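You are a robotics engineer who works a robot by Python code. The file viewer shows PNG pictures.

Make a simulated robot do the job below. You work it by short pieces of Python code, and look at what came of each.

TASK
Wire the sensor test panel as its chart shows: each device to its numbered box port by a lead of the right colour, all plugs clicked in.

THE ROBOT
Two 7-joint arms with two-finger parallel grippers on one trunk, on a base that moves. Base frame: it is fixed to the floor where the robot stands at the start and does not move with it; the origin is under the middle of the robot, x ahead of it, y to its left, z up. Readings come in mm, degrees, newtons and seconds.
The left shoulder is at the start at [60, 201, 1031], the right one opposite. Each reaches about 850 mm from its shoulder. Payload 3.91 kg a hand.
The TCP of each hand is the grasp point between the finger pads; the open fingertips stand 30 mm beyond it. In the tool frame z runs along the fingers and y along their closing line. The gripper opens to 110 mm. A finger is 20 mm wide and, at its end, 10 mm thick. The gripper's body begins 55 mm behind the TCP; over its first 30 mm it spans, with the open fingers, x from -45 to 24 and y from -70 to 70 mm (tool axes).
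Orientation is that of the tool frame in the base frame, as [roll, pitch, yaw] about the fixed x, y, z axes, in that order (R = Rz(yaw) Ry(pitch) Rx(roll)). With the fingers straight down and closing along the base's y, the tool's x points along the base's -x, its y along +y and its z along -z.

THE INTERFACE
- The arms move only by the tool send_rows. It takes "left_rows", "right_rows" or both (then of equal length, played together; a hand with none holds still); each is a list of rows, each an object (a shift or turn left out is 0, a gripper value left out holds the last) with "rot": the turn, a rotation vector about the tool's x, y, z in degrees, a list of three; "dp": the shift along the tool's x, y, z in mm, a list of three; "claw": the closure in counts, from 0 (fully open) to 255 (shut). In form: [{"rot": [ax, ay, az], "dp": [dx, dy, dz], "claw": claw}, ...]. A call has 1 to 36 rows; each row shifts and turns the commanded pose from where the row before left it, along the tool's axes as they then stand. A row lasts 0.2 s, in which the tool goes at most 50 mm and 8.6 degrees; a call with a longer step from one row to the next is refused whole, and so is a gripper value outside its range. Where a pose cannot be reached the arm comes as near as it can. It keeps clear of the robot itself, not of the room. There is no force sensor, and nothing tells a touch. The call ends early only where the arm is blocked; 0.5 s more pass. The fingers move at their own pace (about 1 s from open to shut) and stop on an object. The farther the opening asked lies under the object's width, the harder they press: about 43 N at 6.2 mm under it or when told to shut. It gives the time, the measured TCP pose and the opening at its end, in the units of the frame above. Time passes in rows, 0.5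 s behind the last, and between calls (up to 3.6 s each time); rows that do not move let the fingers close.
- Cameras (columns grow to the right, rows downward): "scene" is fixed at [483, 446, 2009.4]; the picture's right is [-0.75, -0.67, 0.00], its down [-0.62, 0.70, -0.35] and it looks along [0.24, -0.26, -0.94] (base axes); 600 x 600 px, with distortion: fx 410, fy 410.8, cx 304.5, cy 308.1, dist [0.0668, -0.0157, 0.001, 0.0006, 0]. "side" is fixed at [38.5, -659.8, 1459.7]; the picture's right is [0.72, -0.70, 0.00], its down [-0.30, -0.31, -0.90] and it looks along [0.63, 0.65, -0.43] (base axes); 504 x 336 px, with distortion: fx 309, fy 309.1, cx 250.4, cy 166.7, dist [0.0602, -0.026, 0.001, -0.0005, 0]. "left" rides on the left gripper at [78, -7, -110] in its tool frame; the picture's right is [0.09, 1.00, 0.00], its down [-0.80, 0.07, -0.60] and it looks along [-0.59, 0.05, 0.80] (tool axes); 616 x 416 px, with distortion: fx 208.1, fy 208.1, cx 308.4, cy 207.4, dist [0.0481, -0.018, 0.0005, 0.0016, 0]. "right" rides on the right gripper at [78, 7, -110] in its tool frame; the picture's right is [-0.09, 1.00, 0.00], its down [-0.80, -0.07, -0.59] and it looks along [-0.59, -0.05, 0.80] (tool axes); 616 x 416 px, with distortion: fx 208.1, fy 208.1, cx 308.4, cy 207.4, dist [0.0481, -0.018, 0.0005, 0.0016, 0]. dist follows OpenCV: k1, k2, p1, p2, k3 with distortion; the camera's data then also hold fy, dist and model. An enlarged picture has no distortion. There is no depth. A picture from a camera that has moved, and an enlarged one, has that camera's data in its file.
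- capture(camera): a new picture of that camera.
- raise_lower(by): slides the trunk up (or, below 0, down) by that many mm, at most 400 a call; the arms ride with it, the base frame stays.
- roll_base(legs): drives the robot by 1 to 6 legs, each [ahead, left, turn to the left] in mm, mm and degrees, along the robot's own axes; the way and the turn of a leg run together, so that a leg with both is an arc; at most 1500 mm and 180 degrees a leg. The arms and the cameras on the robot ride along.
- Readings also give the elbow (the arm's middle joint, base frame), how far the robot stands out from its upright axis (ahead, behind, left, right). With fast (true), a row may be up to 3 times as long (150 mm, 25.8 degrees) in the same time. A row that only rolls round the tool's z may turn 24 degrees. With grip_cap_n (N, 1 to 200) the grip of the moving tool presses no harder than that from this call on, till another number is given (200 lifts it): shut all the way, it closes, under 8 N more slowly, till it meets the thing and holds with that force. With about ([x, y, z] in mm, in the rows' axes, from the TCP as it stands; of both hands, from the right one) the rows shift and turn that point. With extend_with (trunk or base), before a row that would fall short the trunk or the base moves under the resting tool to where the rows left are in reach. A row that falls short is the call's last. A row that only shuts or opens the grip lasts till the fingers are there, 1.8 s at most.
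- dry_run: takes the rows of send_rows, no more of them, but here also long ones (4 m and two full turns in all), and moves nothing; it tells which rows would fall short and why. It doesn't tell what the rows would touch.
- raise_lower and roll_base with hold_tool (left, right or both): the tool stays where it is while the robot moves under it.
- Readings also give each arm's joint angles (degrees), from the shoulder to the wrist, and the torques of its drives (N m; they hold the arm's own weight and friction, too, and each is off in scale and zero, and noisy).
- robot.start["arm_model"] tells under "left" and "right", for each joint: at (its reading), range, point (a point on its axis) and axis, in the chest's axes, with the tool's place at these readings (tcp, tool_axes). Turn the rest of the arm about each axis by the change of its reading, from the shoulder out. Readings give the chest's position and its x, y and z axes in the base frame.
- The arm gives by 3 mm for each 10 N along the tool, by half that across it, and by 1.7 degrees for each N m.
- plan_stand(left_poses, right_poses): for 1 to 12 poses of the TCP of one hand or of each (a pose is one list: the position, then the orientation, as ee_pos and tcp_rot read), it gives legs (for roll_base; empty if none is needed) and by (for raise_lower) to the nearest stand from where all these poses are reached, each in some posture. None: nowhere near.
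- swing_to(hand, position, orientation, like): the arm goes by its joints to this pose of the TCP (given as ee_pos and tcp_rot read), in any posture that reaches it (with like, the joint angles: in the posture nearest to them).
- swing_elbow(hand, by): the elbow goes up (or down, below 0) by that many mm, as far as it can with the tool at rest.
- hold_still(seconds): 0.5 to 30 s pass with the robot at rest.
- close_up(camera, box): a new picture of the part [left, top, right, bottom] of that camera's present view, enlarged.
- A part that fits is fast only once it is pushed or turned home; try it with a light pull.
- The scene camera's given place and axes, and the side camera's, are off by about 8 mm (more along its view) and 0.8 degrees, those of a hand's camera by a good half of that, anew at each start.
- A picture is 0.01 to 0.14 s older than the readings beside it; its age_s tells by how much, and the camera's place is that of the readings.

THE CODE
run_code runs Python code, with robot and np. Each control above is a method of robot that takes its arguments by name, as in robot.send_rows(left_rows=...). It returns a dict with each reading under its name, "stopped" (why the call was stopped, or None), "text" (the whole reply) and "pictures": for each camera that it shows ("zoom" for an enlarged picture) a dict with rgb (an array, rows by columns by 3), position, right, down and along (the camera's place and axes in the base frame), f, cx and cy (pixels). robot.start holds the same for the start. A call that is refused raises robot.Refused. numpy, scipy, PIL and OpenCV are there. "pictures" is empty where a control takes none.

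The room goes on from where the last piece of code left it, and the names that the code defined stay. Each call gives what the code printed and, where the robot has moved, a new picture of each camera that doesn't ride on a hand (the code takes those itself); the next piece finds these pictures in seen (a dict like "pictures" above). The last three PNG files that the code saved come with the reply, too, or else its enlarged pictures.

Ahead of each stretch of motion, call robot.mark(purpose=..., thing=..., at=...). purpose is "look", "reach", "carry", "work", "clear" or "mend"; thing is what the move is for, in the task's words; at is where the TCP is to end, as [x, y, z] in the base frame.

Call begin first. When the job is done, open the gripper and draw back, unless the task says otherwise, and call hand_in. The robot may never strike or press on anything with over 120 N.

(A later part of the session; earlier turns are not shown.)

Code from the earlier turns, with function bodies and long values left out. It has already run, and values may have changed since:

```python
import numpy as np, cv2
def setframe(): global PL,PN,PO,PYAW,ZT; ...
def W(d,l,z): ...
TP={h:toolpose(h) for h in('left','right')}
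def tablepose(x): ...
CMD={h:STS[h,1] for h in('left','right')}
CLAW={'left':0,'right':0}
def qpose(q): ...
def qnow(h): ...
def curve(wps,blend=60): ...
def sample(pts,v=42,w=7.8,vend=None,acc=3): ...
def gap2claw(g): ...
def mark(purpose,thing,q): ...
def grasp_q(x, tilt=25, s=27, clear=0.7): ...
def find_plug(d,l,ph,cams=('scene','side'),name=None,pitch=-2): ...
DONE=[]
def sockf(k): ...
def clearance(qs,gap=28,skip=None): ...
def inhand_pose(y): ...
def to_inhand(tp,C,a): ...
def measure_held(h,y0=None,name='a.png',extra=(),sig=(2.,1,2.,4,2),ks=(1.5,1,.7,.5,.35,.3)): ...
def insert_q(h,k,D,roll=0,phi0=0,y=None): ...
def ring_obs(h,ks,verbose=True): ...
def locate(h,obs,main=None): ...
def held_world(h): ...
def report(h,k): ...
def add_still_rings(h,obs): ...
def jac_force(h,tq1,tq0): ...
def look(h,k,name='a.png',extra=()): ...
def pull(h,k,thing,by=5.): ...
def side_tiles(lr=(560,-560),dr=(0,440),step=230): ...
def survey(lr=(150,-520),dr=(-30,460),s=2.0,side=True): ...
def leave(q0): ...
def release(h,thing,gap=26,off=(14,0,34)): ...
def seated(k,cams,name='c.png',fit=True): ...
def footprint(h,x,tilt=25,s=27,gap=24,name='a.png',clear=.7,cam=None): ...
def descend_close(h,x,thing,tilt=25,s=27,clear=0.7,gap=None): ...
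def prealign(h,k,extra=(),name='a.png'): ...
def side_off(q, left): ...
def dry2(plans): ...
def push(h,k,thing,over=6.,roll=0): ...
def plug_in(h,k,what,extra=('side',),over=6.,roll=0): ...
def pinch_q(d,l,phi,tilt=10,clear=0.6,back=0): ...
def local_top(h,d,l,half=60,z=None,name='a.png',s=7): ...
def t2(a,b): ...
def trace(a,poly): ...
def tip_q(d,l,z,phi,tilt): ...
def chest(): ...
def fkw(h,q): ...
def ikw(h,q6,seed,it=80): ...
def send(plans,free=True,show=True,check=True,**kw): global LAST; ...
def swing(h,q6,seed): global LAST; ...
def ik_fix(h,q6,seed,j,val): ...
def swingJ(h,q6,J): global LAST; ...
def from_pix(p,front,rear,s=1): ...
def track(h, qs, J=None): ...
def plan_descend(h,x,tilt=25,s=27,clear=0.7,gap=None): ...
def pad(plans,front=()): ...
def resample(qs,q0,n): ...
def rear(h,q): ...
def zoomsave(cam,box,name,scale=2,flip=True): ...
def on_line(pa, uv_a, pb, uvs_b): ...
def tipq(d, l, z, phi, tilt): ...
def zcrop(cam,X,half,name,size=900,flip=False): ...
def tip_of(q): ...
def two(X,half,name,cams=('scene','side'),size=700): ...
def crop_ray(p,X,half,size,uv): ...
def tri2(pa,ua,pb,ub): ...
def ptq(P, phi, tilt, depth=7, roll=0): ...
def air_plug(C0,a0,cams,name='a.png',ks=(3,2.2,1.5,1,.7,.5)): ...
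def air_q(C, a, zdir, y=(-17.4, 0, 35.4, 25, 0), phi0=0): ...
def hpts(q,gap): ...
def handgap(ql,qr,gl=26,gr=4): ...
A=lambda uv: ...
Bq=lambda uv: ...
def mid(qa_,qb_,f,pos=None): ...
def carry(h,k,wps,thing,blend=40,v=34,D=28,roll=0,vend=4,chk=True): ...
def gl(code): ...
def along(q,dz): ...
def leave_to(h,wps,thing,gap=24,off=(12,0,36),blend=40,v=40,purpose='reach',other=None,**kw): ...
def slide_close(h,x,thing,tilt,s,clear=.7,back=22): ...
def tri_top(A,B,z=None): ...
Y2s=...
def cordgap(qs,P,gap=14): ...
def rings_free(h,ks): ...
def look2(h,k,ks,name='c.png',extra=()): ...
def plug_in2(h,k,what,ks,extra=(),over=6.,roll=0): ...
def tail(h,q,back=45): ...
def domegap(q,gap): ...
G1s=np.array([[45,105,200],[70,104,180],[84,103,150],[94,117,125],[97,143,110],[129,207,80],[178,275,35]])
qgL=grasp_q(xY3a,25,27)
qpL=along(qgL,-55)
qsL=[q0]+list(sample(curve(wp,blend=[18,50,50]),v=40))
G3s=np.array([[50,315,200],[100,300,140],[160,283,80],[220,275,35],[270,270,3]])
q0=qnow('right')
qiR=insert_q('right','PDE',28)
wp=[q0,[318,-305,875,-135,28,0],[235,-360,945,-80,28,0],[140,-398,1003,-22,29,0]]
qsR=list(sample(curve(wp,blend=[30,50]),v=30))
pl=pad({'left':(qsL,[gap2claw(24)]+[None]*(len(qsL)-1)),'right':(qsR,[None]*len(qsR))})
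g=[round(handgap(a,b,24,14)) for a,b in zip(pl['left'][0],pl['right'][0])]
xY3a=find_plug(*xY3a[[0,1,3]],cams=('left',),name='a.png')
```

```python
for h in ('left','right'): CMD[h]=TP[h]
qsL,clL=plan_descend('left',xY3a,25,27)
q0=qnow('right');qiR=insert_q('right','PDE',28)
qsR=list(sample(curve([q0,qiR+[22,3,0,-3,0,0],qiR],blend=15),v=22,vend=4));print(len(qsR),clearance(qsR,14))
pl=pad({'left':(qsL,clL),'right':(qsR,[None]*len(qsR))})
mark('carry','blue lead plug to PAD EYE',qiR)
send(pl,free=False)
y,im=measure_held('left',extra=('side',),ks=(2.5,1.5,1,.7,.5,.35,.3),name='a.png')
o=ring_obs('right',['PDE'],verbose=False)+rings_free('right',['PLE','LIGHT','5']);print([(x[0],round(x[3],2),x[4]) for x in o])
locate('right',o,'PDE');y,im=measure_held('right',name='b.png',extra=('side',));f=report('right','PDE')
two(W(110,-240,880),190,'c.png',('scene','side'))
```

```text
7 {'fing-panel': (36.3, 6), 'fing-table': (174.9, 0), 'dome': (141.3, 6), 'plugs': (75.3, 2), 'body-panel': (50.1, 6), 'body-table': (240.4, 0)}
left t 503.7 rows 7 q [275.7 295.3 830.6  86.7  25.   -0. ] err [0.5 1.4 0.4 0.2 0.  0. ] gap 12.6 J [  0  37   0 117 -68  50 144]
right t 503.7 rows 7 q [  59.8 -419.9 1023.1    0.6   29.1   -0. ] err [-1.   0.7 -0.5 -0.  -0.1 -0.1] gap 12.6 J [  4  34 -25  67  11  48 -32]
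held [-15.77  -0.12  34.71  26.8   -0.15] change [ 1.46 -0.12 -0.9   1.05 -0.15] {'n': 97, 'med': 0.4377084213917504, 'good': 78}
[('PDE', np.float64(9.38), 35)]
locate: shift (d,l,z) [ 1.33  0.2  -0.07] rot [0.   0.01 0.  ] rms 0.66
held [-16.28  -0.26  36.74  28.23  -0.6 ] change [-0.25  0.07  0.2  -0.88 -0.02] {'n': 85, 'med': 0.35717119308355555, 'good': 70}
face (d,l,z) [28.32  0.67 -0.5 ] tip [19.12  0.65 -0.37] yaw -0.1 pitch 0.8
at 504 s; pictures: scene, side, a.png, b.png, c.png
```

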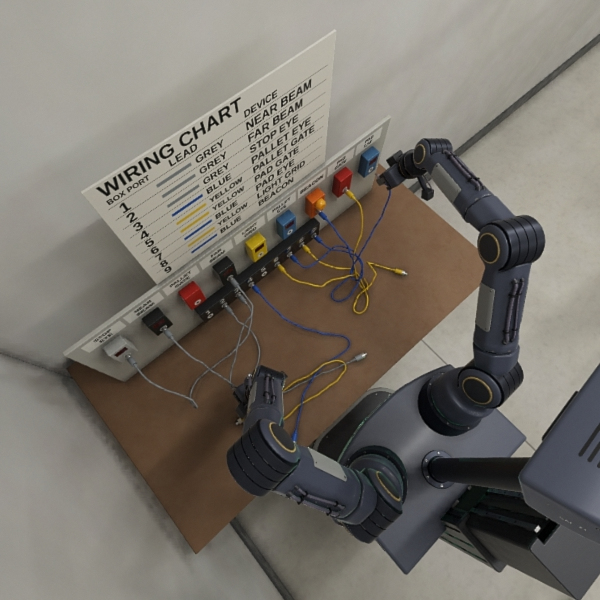

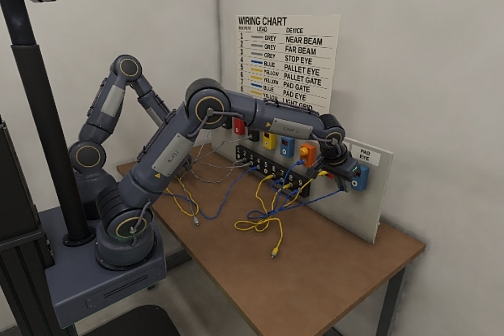

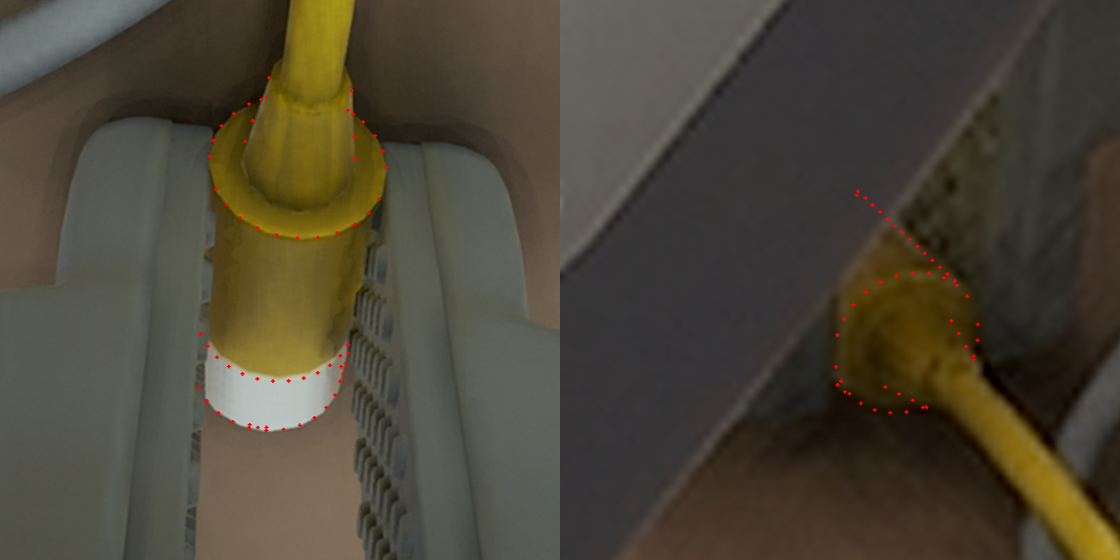

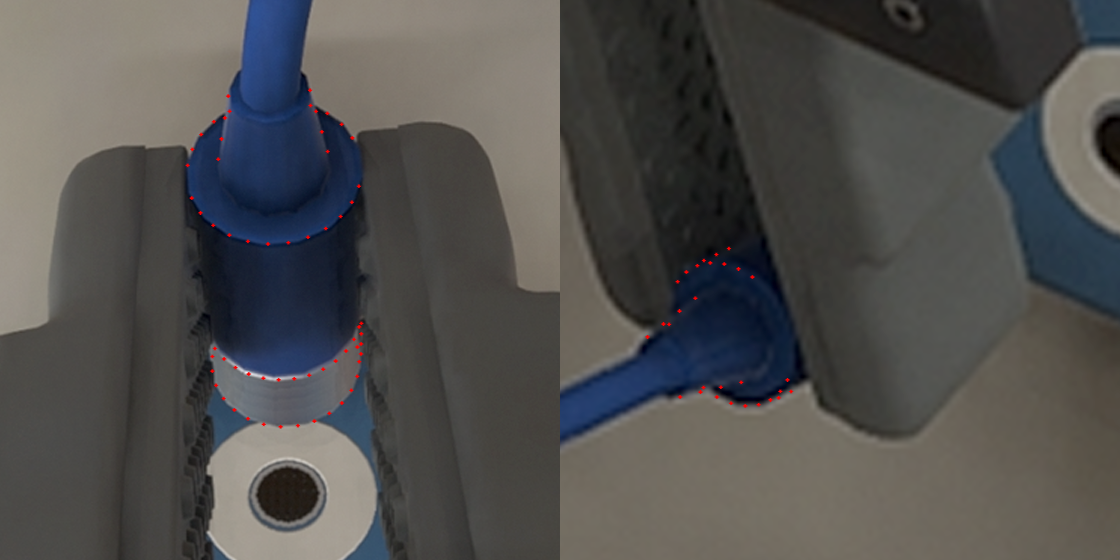

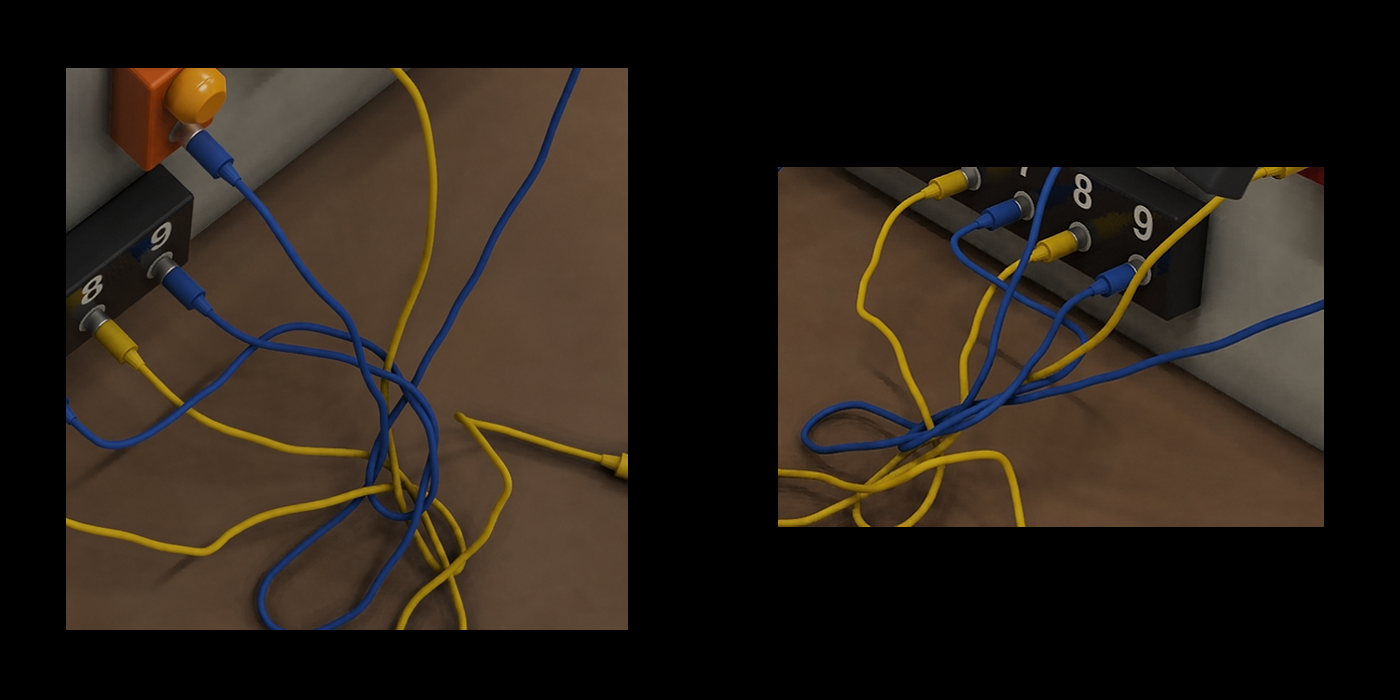

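```python
push('right','PDE','blue plug into PAD EYE',6,0)
f=look2('right','PDE',[],name='a.png',extra=('side',))
if -3.3<f[0]<-1.0 and np.abs(f[1:]).max()<1.3:
    pull('right','PDE','light pull: blue plug in PAD EYE',9)
    f2=look2('right','PDE',[],name='b.png',extra=('side',))
```

```text
right t 505.4 rows 7 q [  25.8 -420.  1023.7    0.6   28.2    0. ] err [ 5.1 -0.1  0.6  0.2 -0.7  0.3] gap 12.6 J [  6  40 -25  55  11  55 -30]
force by torques (n,l,z) [12.5  0.4  0.2]
rings []
held [-16.29  -0.15  37.51  28.89  -0.37] change [-0.01  0.12  0.76  0.66  0.24] {'n': 81, 'med': 0.4716359353921487, 'good': 67}
face (d,l,z) [-2.59  0.25 -0.52] tip [-11.79   0.33  -0.71] yaw 0.5 pitch -1.2
right t 506.2 rows 2 q [  34.8 -420.  1023.7    0.6   28.2    0. ] err [-3.6 -0.3 -0.3  0.3  0.5 -0. ] gap 12.6 J [  6  38 -25  58  11  52 -31]
force change by torques (n,l,z) [-19.7   2.6   2.3]
rings []
held [-16.36  -0.21  37.58  28.93  -0.51] change [-0.07 -0.06  0.07  0.04 -0.14] {'n': 81, 'med': 0.2833690472605924, 'good': 63}
face (d,l,z) [-0.13 -0.08 -0.69] tip [-9.33 -0.04 -0.75] yaw 0.3 pitch -0.4
at 506 s; pictures: scene, side, a.png, b.png
```

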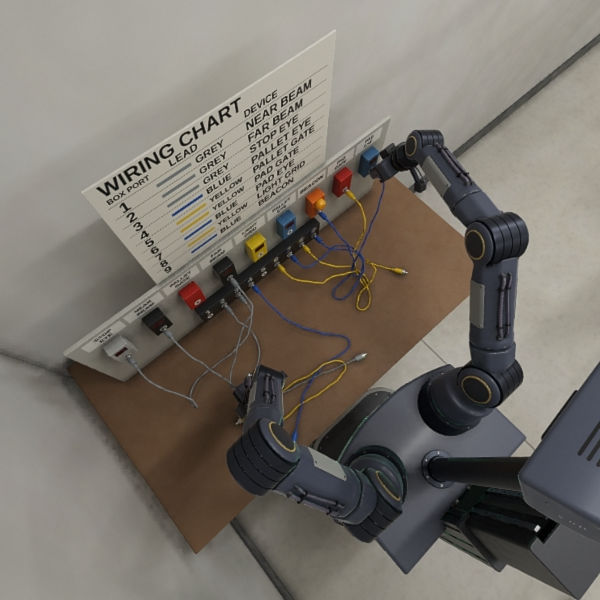

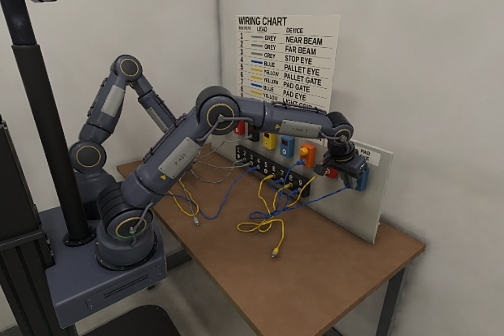

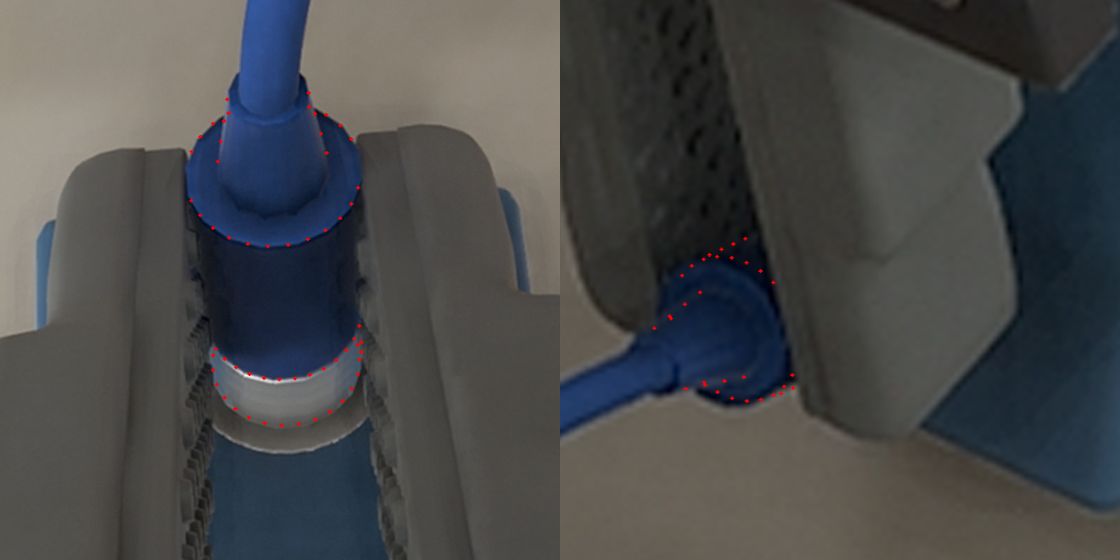

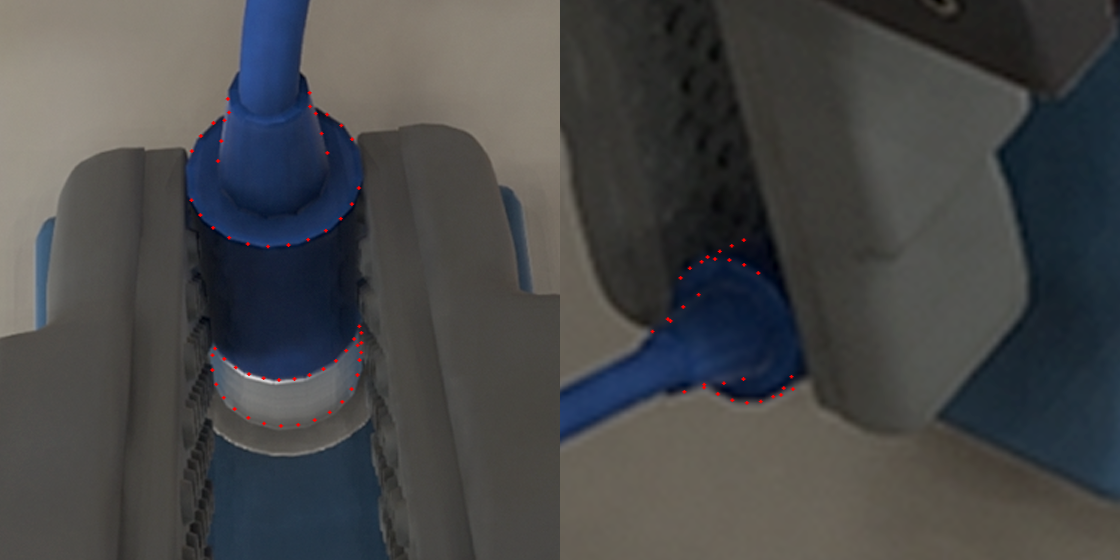

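```python
DONE.append('PDE')
xY1a=find_plug(253,-346,-150,name='c.png')
survey((0,-620),(-150,330),2.2)
```

```text
plug [ 251.3 -346.9  807.5 -149.5    5. ] {'n': 218, 'med': 0.22549720491612815, 'good': 207}
at 506 s; pictures: c.png, a.png, b.png
```

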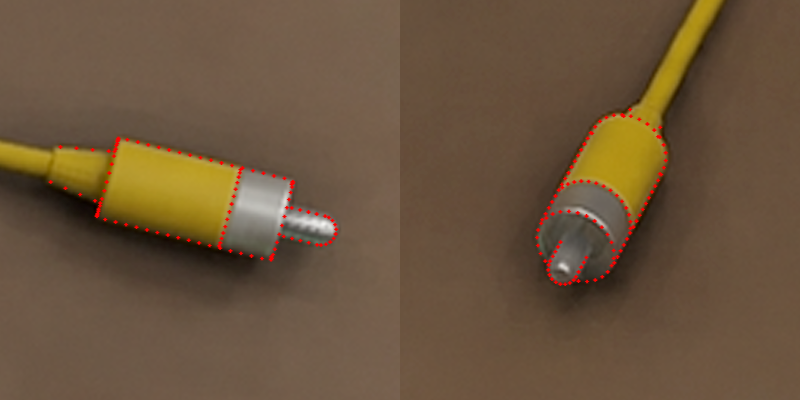

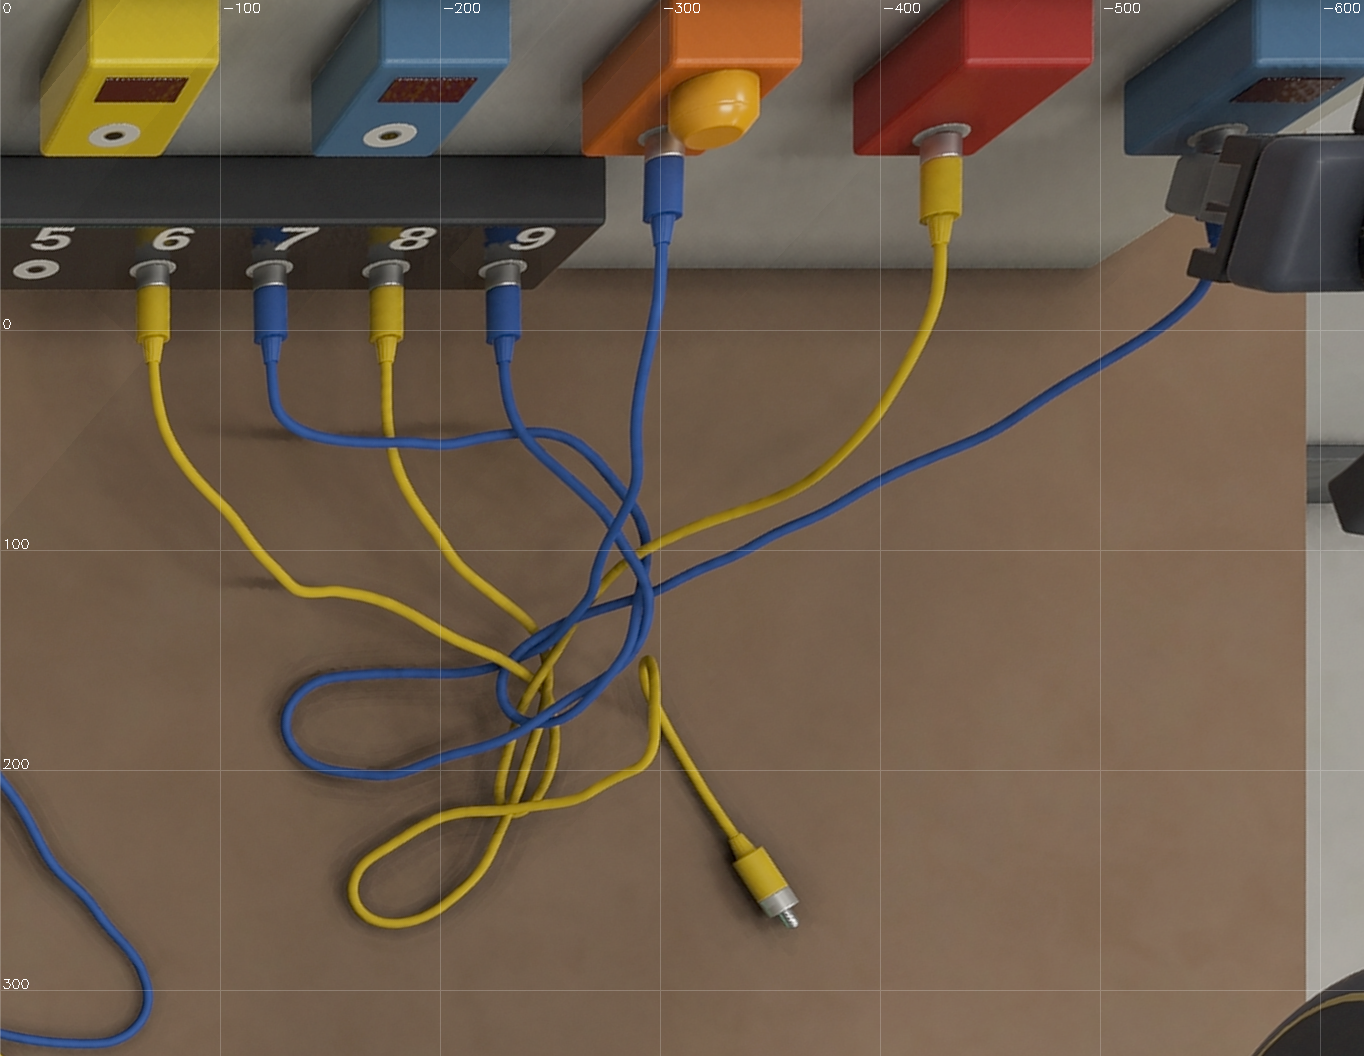

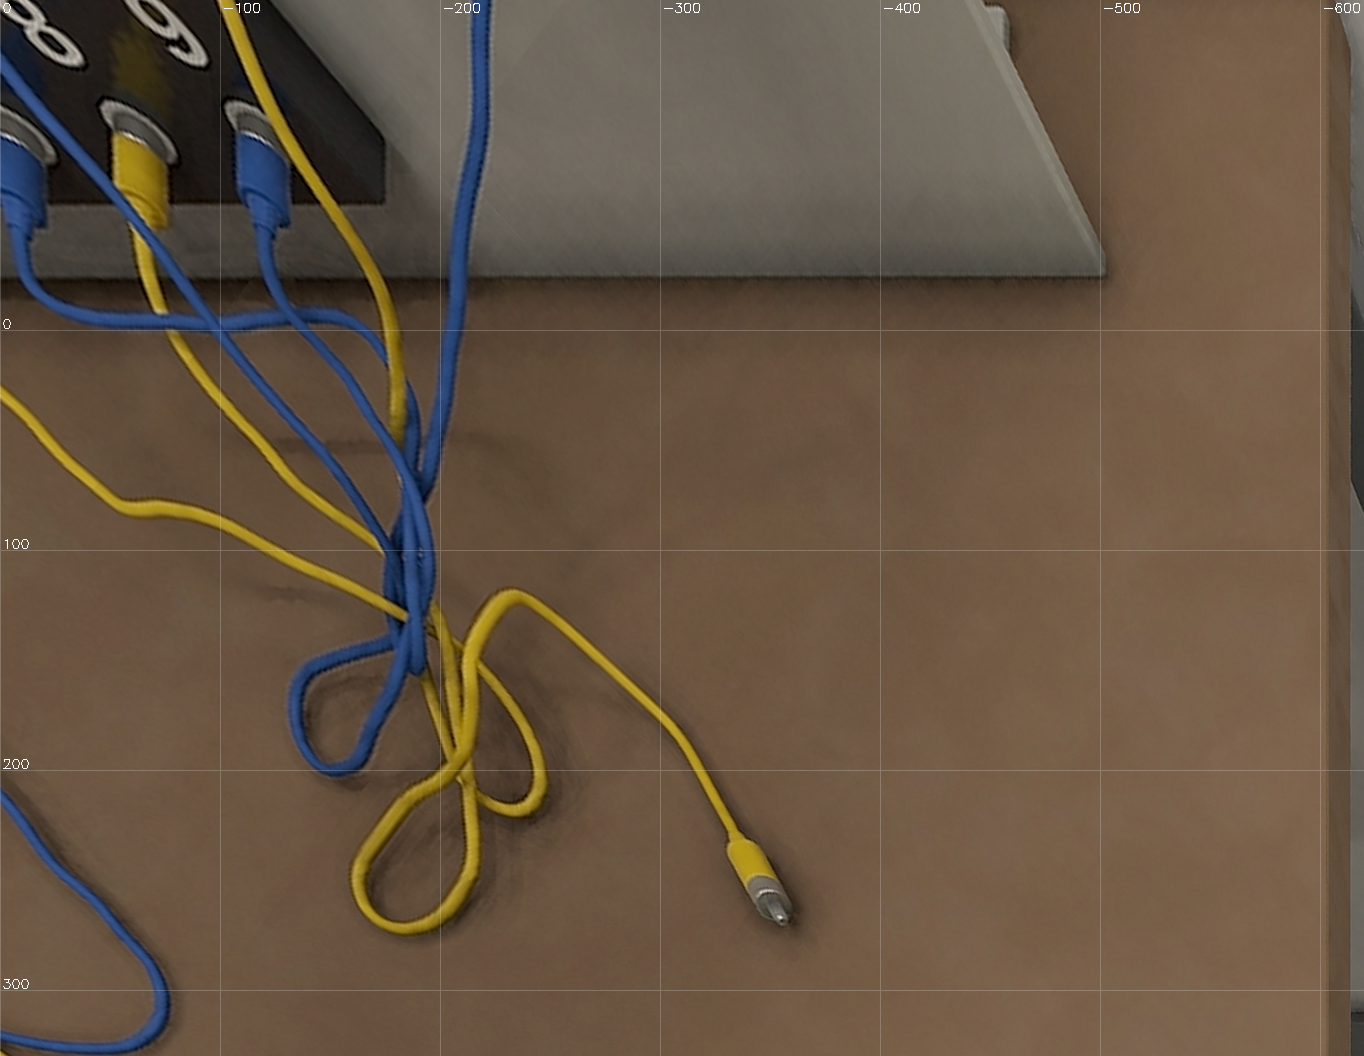

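```python
B2s=tri_top([(140,-240),(127,-268),(115,-305),(100,-338),(70,-397),(45,-450),(10,-510)],[(120,-178),(95,-183),(75,-193),(40,-200),(0,-206),(-60,-212),(-150,-219),(-260,-222),(-400,-215)])
Y2s=tri_top([(150,-250),(120,-272),(100,-292),(85,-330),(68,-368),(40,-398),(0,-420)],[(160,-195),(100,-185),(45,-181),(0,-178),(-30,-170),(-90,-130),(-150,-103),(-230,-75)])
B1s=tri_top([(175,-250),(160,-277),(135,-295),(110,-292),(90,-280),(60,-248)],[(150,-184),(120,-195),(95,-196),(60,-186),(20,-160),(-10,-130)])
B1t=tri_top([(140,-250),(120,-268),(80,-285),(50,-289),(0,-297)],[(130,-180),(100,-177),(60,-150),(0,-100),(-50,-60),(-120,0)])
for a in (B2s,Y2s,B1s,B1t): print(np.round(a).tolist())
for tl in (12,16,20,25):
    qg=grasp_q(xY1a,tl,27);qs=[qg+[0,0,60,0,0,0],qg+[0,0,30,0,0,0],qg]
    y=to_inhand(qpose(qg),*tablepose(xY1a));qq=insert_q('right','LIGHT',0,y=y,roll=12)
    print(tl,[cordgap(qs,c,24).tolist() for c in (B2s,Y2s,B1s,B1t)],np.round(qq),clearance([qq],24))
zcrop('side',W(160,-300,870),120,'a.png',size=900,flip=False);None
```

```text
[[151.0, -223.0, 44.0, 0.0], [142.0, -244.0, 57.0, 0.0], [135.0, -271.0, 75.0, 0.0], [126.0, -294.0, 91.0, 0.0], [108.0, -332.0, 121.0, 0.0], [95.0, -363.0, 148.0, 0.0], [75.0, -397.0, 177.0, 1.0]]
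[[161.0, -232.0, 45.0, 0.0], [136.0, -246.0, 62.0, 0.0], [121.0, -258.0, 76.0, 0.0], [115.0, -282.0, 100.0, 0.0], [110.0, -300.0, 132.0, 0.0], [97.0, -307.0, 167.0, 0.0], [71.0, -313.0, 190.0, 0.0]]
[[185.0, -232.0, 46.0, 0.0], [173.0, -252.0, 58.0, 0.0], [153.0, -264.0, 71.0, 0.0], [131.0, -259.0, 75.0, 0.0], [112.0, -247.0, 76.0, 0.0], [82.0, -220.0, 69.0, 0.0]]
[[153.0, -229.0, 52.0, 0.0], [141.0, -235.0, 78.0, 0.0], [119.0, -228.0, 127.0, 0.0], [101.0, -219.0, 154.0, 0.0], [64.0, -218.0, 170.0, 29.0]]
12 [[53.0, 29.0, 9.0], [29.0, 20.0, 16.0], [92.0, 63.0, 34.0], [61.0, 48.0, 36.0]] [  22.   -5. 1022.   -1.    7.   12.] {'fing-panel': (8.0, 0), 'fing-table': (188.6, 0), 'dome': (113.9, 0), 'plugs': (75.0, 0), 'body-panel': (-17.2, 0), 'body-table': (259.3, 0)}
16 [[46.0, 22.0, 3.0], [20.0, 12.0, 6.0], [83.0, 54.0, 25.0], [51.0, 38.0, 27.0]] [  24.   -5. 1023.   -2.   11.   12.] {'fing-panel': (8.1, 0), 'fing-table': (188.5, 0), 'dome': (114.0, 0), 'plugs': (75.0, 0), 'body-panel': (-10.1, 0), 'body-table': (257.4, 0)}
20 [[40.0, 16.0, 7.0], [12.0, 5.0, 9.0], [73.0, 45.0, 17.0], [41.0, 29.0, 20.0]] [  26.   -5. 1023.   -3.   15.   12.] {'fing-panel': (8.4, 0), 'fing-table': (188.5, 0), 'dome': (114.1, 0), 'plugs': (75.0, 0), 'body-panel': (-2.8, 0), 'body-table': (255.1, 0)}
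25 [[33.0, 14.0, 9.0], [5.0, 9.0, 8.0], [62.0, 33.0, 12.0], [30.0, 18.0, 9.0]] [  29.   -5. 1023.   -4.   20.   13.] {'fing-panel': (8.9, 0), 'fing-table': (188.5, 0), 'dome': (114.1, 0), 'plugs': (75.0, 0), 'body-panel': (6.6, 0), 'body-table': (251.7, 0)}
at 506 s; pictures: a.png
```

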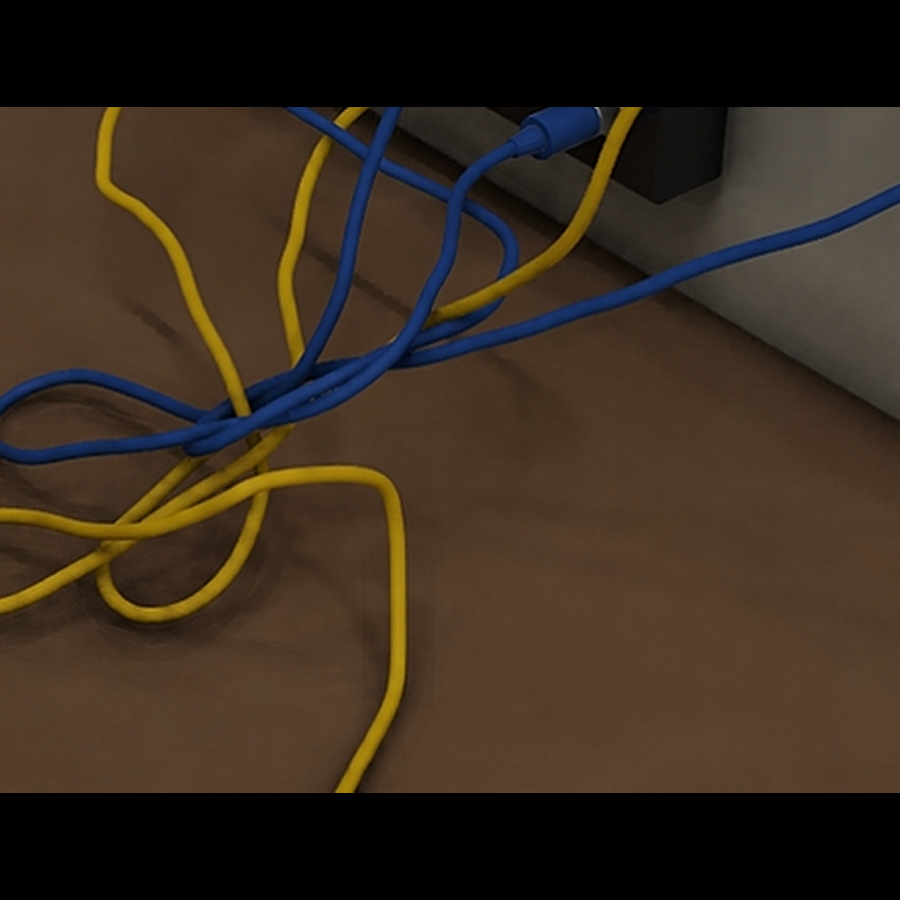

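```python
two(W(295,190,ZT),90,'a.png',('scene','side'))
for h in ('left','right'): CMD[h]=TP[h]
q0=qnow('right');qgR=grasp_q(xY1a,18,27);hd=np.radians(xY1a[3]);fw=np.array([-np.cos(hd),np.sin(hd),0,0,0,0]);qpR=qgR+18*fw+[0,0,50,0,0,0];print(qgR,qpR)
wp=[q0,q0+[12,0,36,0,0,0],[145,-420,1070,-25,24,0],[262,-375,985,-118,18,0],qpR]
qsR=[q0]+list(sample(curve(wp,blend=[18,60,60]),v=40));print(len(qsR),clearance(qsR[3:],24));print(cordgap(qsR[3:]+[qgR],B2s,24));print(cordgap(qsR+[qgR],Y2s,24))
print(np.round(track('right',qsR+[qgR]))[::3])
q0=qnow('left');qiL=insert_q('left','5',28);print(qiL)
wp=[q0,[282,272,890,84,25,0],[235,120,960,50,26,0],[140,5,948,4,26,0],qiL+[18,0,12,0,0,0],qiL]
qsL=list(sample(curve(wp,blend=[30,60,45,12]),v=36,vend=4));print(len(qsL),clearance(qsL[3:]+[insert_q('left','5',0)],14));print(cordgap(qsL,G1s),cordgap(qsL,G3s))
print([round(np.linalg.norm(tail('left',q)-[355,-12,802])) for q in qsL])
print(np.round(track('left',qsL))[::3])
pl=pad({'left':(qsL,[None]*len(qsL)),'right':(qsR,[gap2claw(24)]+[None]*(len(qsR)-1))})
print(min(round(handgap(a,b,14,24)) for a,b in zip(pl['left'][0],pl['right'][0])))
print(dry2({'left':qsL+[insert_q('left','5',-6)],'right':qsR+[qgR]}))
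```

```text
[ 241.14 -340.9   830.83 -149.54   18.      0.  ] [ 256.65 -350.02  880.83 -149.54   18.      0.  ]
24 {'fing-panel': (53.4, 0), 'fing-table': (50.4, 20), 'dome': (130.7, 18), 'plugs': (31.8, 0), 'body-panel': (62.3, 0), 'body-table': (126.6, 20)}
[ 56.  62.  70.  74.  78.  83.  88.  94. 100. 106. 111. 117. 117. 112. 107. 102.  97.  91.  63.  46.  37.   7.]
[ 81.  91.  97.  96. 101. 107. 112. 115. 117. 118. 120. 117. 114. 112. 112. 111. 111. 111.  99.  81.  62.  43.  33.  29.   6.]
[[  6.  39. -25.  58.  11.  52. -31.]
 [ -2.  30. -31.  67.   6.  53. -19.]
 [-18.  23. -45.  81.  -6.  50.   9.]
 [-29.  25. -56.  88. -12.  51.  36.]
 [-36.  30. -64.  91. -11.  54.  59.]
 [-38.  35. -70.  94.  -5.  58.  77.]
 [-36.  41. -72.  96.   3.  60.  94.]
 [-30.  51. -69.  96.  14.  60. 110.]
 [-24.  60. -63.  93.  22.  56. 116.]]
[ 57.73   0.04 897.77   0.15  26.8    0.  ]
18 {'fing-panel': (7.2, 15), 'fing-table': (67.6, 14), 'dome': (131.6, 15), 'plugs': (22.5, 15), 'body-panel': (17.0, 15), 'body-table': (136.7, 14)}
[ 59.  75.  87.  89.  96. 103. 107. 106.  96.  89.  86.  80.  80.  75.  47.  34.  34.  33.] [ 19.  24.  44.  61.  83. 110. 133. 153. 171. 187. 204. 220. 226. 232. 227. 225. 224. 224.]
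[299, 292, 279, 259, 241, 227, 216, 210, 208, 209, 211, 217, 225, 240, 259, 275, 286, 291]
[[ -0.  36.   1. 117. -67.  51. 143.]
 [ -7.  29.   8. 117. -61.  59. 133.]
 [-15.  32.  15. 111. -60.  64. 121.]
 [-17.  37.  20. 103. -64.  62. 105.]
 [-15.  44.  24.  94. -67.  56.  84.]
 [-12.  56.  24.  79. -70.  51.  67.]]
184
every row is in reach
at 506 s; pictures: scene, side, a.png
```

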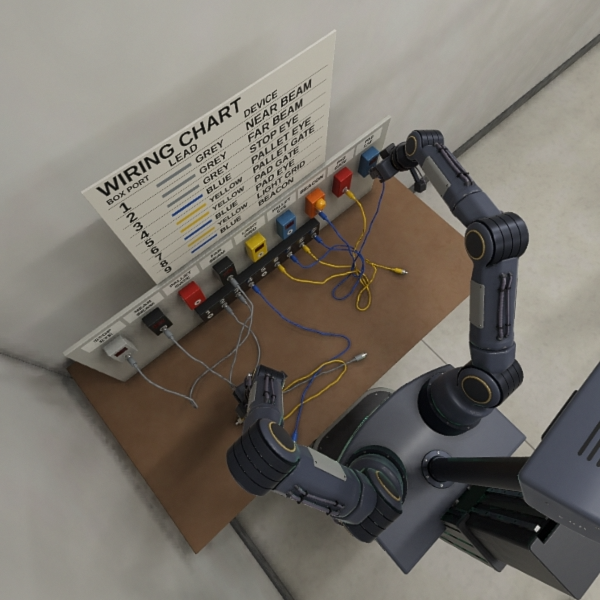

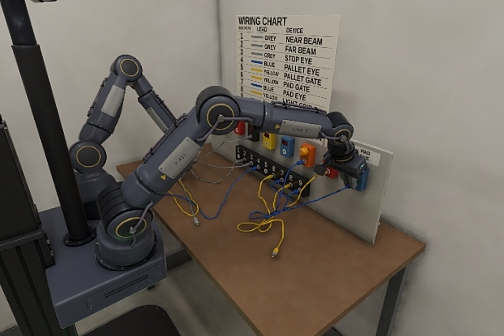

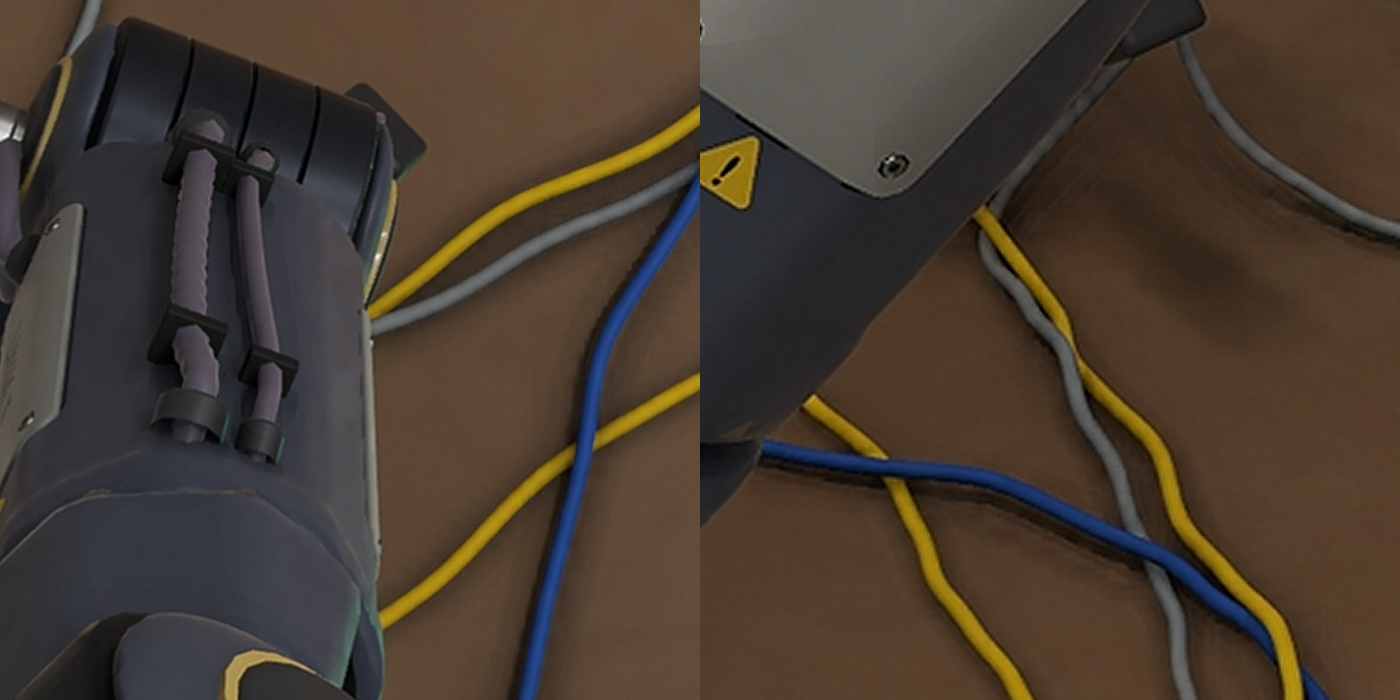

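```python
mark('carry','yellow lead plug to port 5',qiL)
send(pl,free=True);CLAW['right']=gap2claw(24)
o=ring_obs('left',['5'],verbose=False)+rings_free('left',['1','PLG','PLE']);print([(x[0],round(x[3],2),x[4]) for x in o])
locate('left',o,'5');y,im=measure_held('left',name='c.png',extra=());f=report('left','5')
survey((450,-400),(-30,460),1.7)
```

```text
left t 511.3 rows 24 q [ 57.7   0.  897.8   0.2  26.8  -0. ] err [ 0.4 -0.9 -0.9 -0.1 -0.3  0.1] gap 12.1 J [-11  60  24  74 -70  51  64]
right t 511.3 rows 24 q [ 256.7 -350.   880.8 -149.5   18.     0. ] err [ 3.3 -0.   1.4  0.1  0.5 -0.1] gap 24.4 J [-29  55 -69  96  19  60 114]
[('5', np.float64(9.49), 35), ('1', np.float64(9.51), 48)]
locate: shift (d,l,z) [ 0.49 -0.7  -0.73] rot [0.03 0.02 0.01] rms 0.4
held [-15.02  -0.06  35.77  28.14  -0.13] change [0.75 0.06 1.06 1.34 0.02] {'n': 59, 'med': 0.4411077987143317, 'good': 48}
face (d,l,z) [29.03 -1.11 -2.62] tip [19.84 -1.1  -2.87] yaw 0.0 pitch -1.5
at 511 s; pictures: scene, side, c.png, a.png, b.png
```

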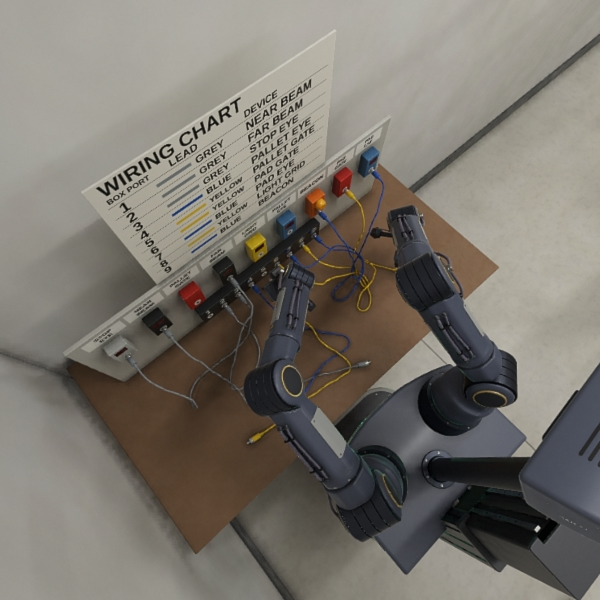

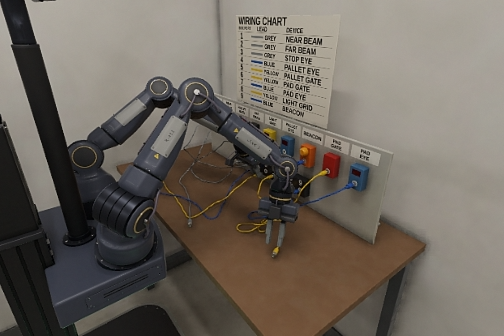

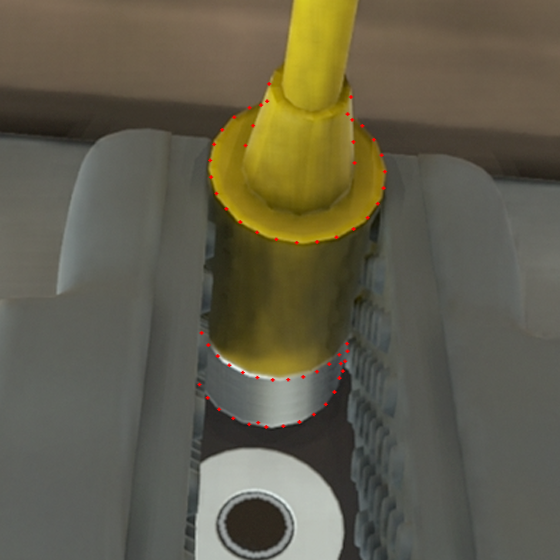

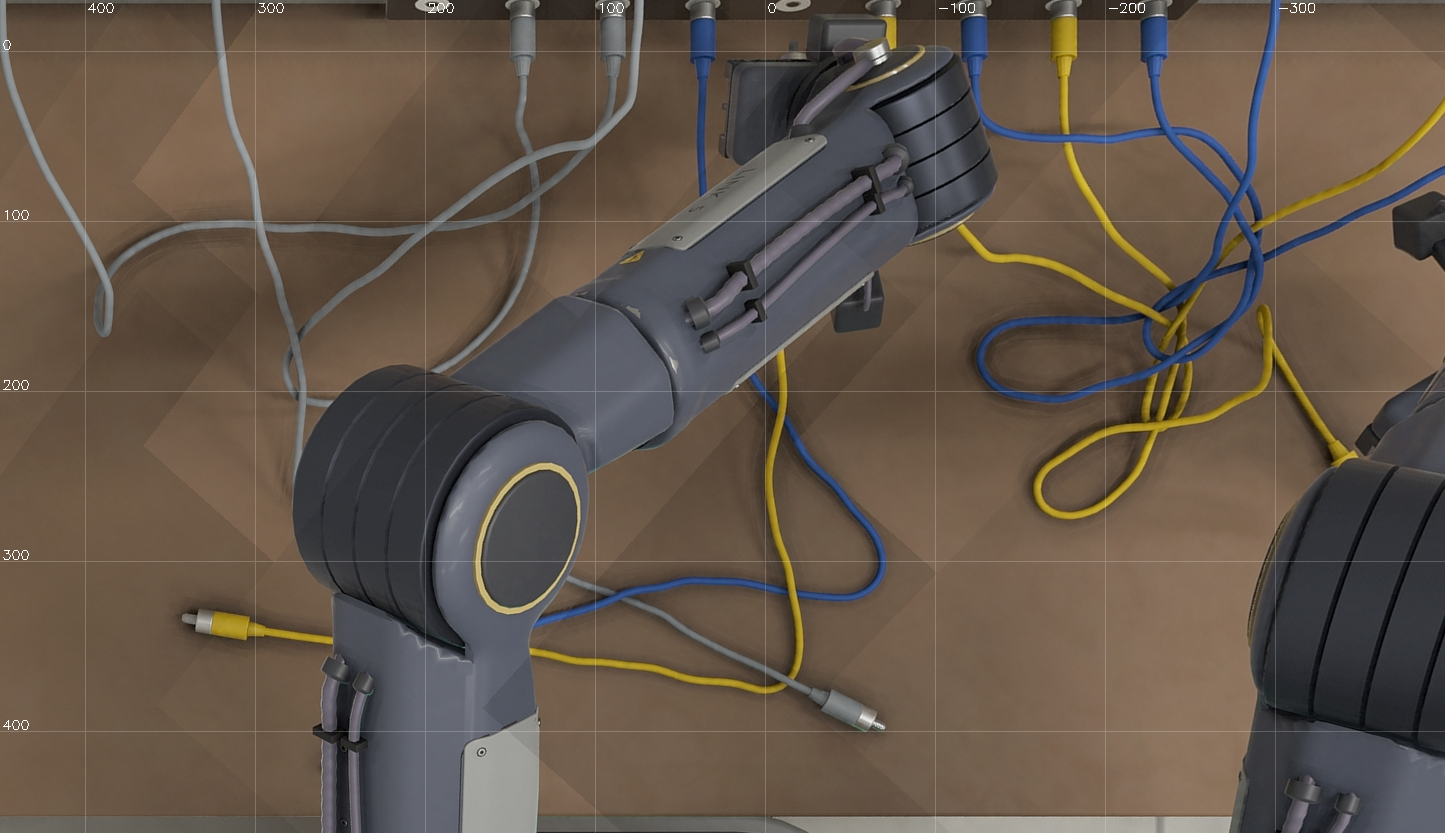

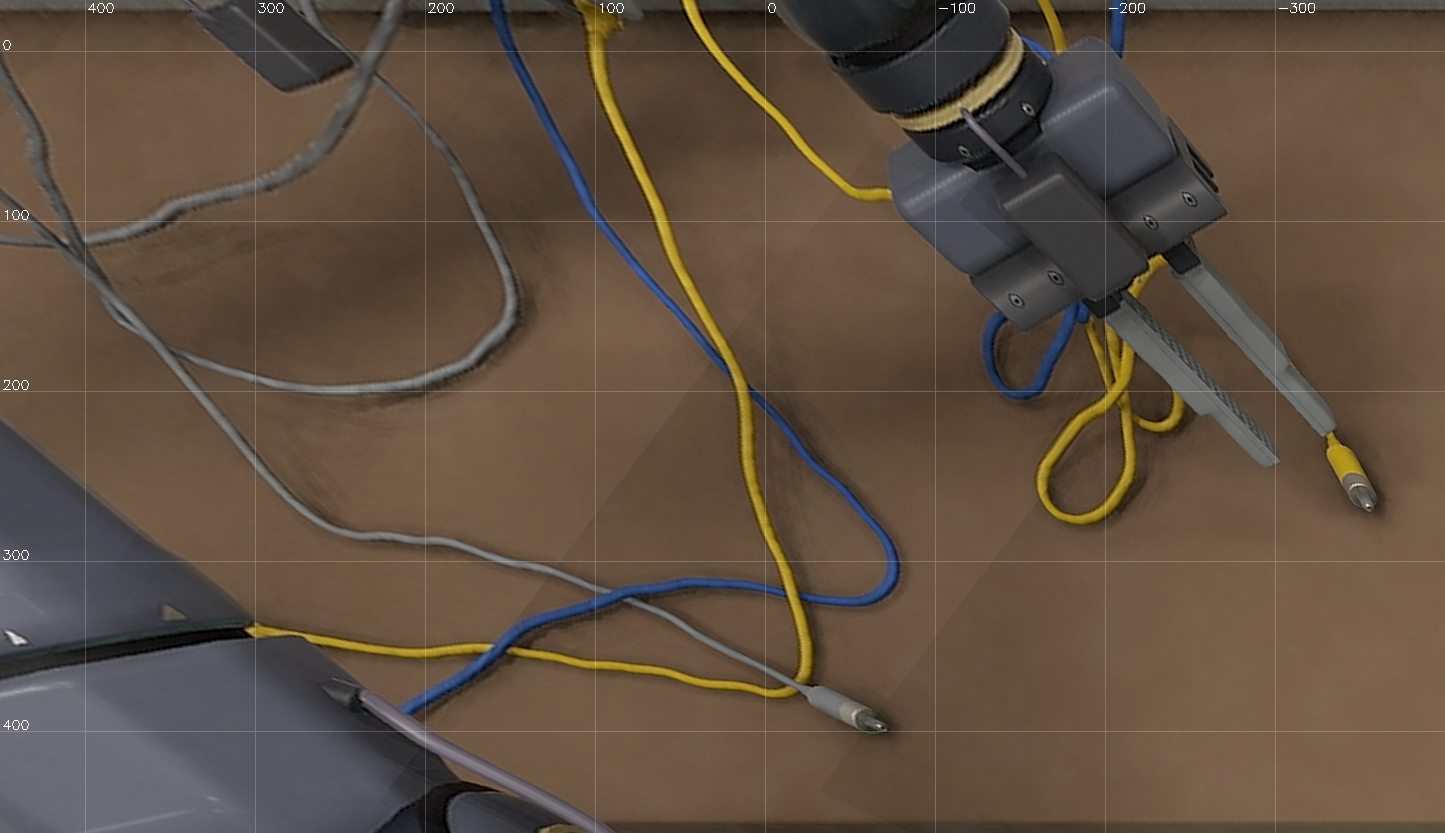

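```python
y,im=measure_held('left',name='a.png',extra=('side',));f=report('left','5')
o=ring_obs('left',['5'],verbose=False)+rings_free('left',['1','PLG','PLE']);locate('left',o,'5');f=report('left','5')
push('left','5','yellow plug into port 5',6,0)
f=look2('left','5',['1','PLG','PLE'],name='b.png')
if -3.3<f[0]<1.0 and np.abs(f[1:]).max()<1.3:
    pull('left','5','light pull: yellow plug in port 5',9)
    f2=look2('left','5',['1','PLG','PLE'],name='c.png')
```

```text
held [-15.61  -0.05  36.56  27.84  -0.16] change [-0.59  0.01  0.79 -0.3  -0.03] {'n': 101, 'med': 0.38371175147371156, 'good': 90}
face (d,l,z) [28.15 -1.1  -3.06] tip [18.96 -1.1  -3.26] yaw -0.0 pitch -1.2
locate: shift (d,l,z) [-0.02 -0.03 -0.01] rot [ 0.01 -0.    0.02] rms 0.4
face (d,l,z) [28.13 -1.1  -3.08] tip [18.93 -1.1  -3.28] yaw 0.0 pitch -1.2
left t 513.1 rows 7 q [ 24.9  -0.  898.9   0.2  27.8   0. ] err [ 5.2  0.2  1.2 -0.1 -0.8  0.4] gap 12.1 J [-11  64  24  66 -68  53  58]
force by torques (n,l,z) [9.5 1.9 2.9]
rings ['1']
held [-15.43   0.17  37.    28.57   0.18] change [0.18 0.23 0.44 0.73 0.33] {'n': 57, 'med': 0.49779661676012843, 'good': 42}
face (d,l,z) [-2.12  0.48  0.07] tip [-11.32   0.55  -0.14] yaw 0.4 pitch -1.3
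left t 513.8 rows 2 q [ 33.9  -0.  898.9   0.2  27.8   0. ] err [-4.4 -0.3 -0.2 -0.1  0.3 -0.1] gap 12.1 J [-11  62  24  68 -69  51  61]
force change by torques (n,l,z) [-13.9  -1.1  -0.8]
rings ['1']
held [-15.41   0.16  36.93  28.55   0.19] change [ 0.02 -0.01 -0.07 -0.02  0.01] {'n': 57, 'med': 0.4306328128189337, 'good': 42}
face (d,l,z) [-0.14 -0.08 -0.48] tip [-9.34 -0.03 -0.57] yaw 0.3 pitch -0.5
at 514 s; pictures: scene, side, a.png, b.png, c.png
```

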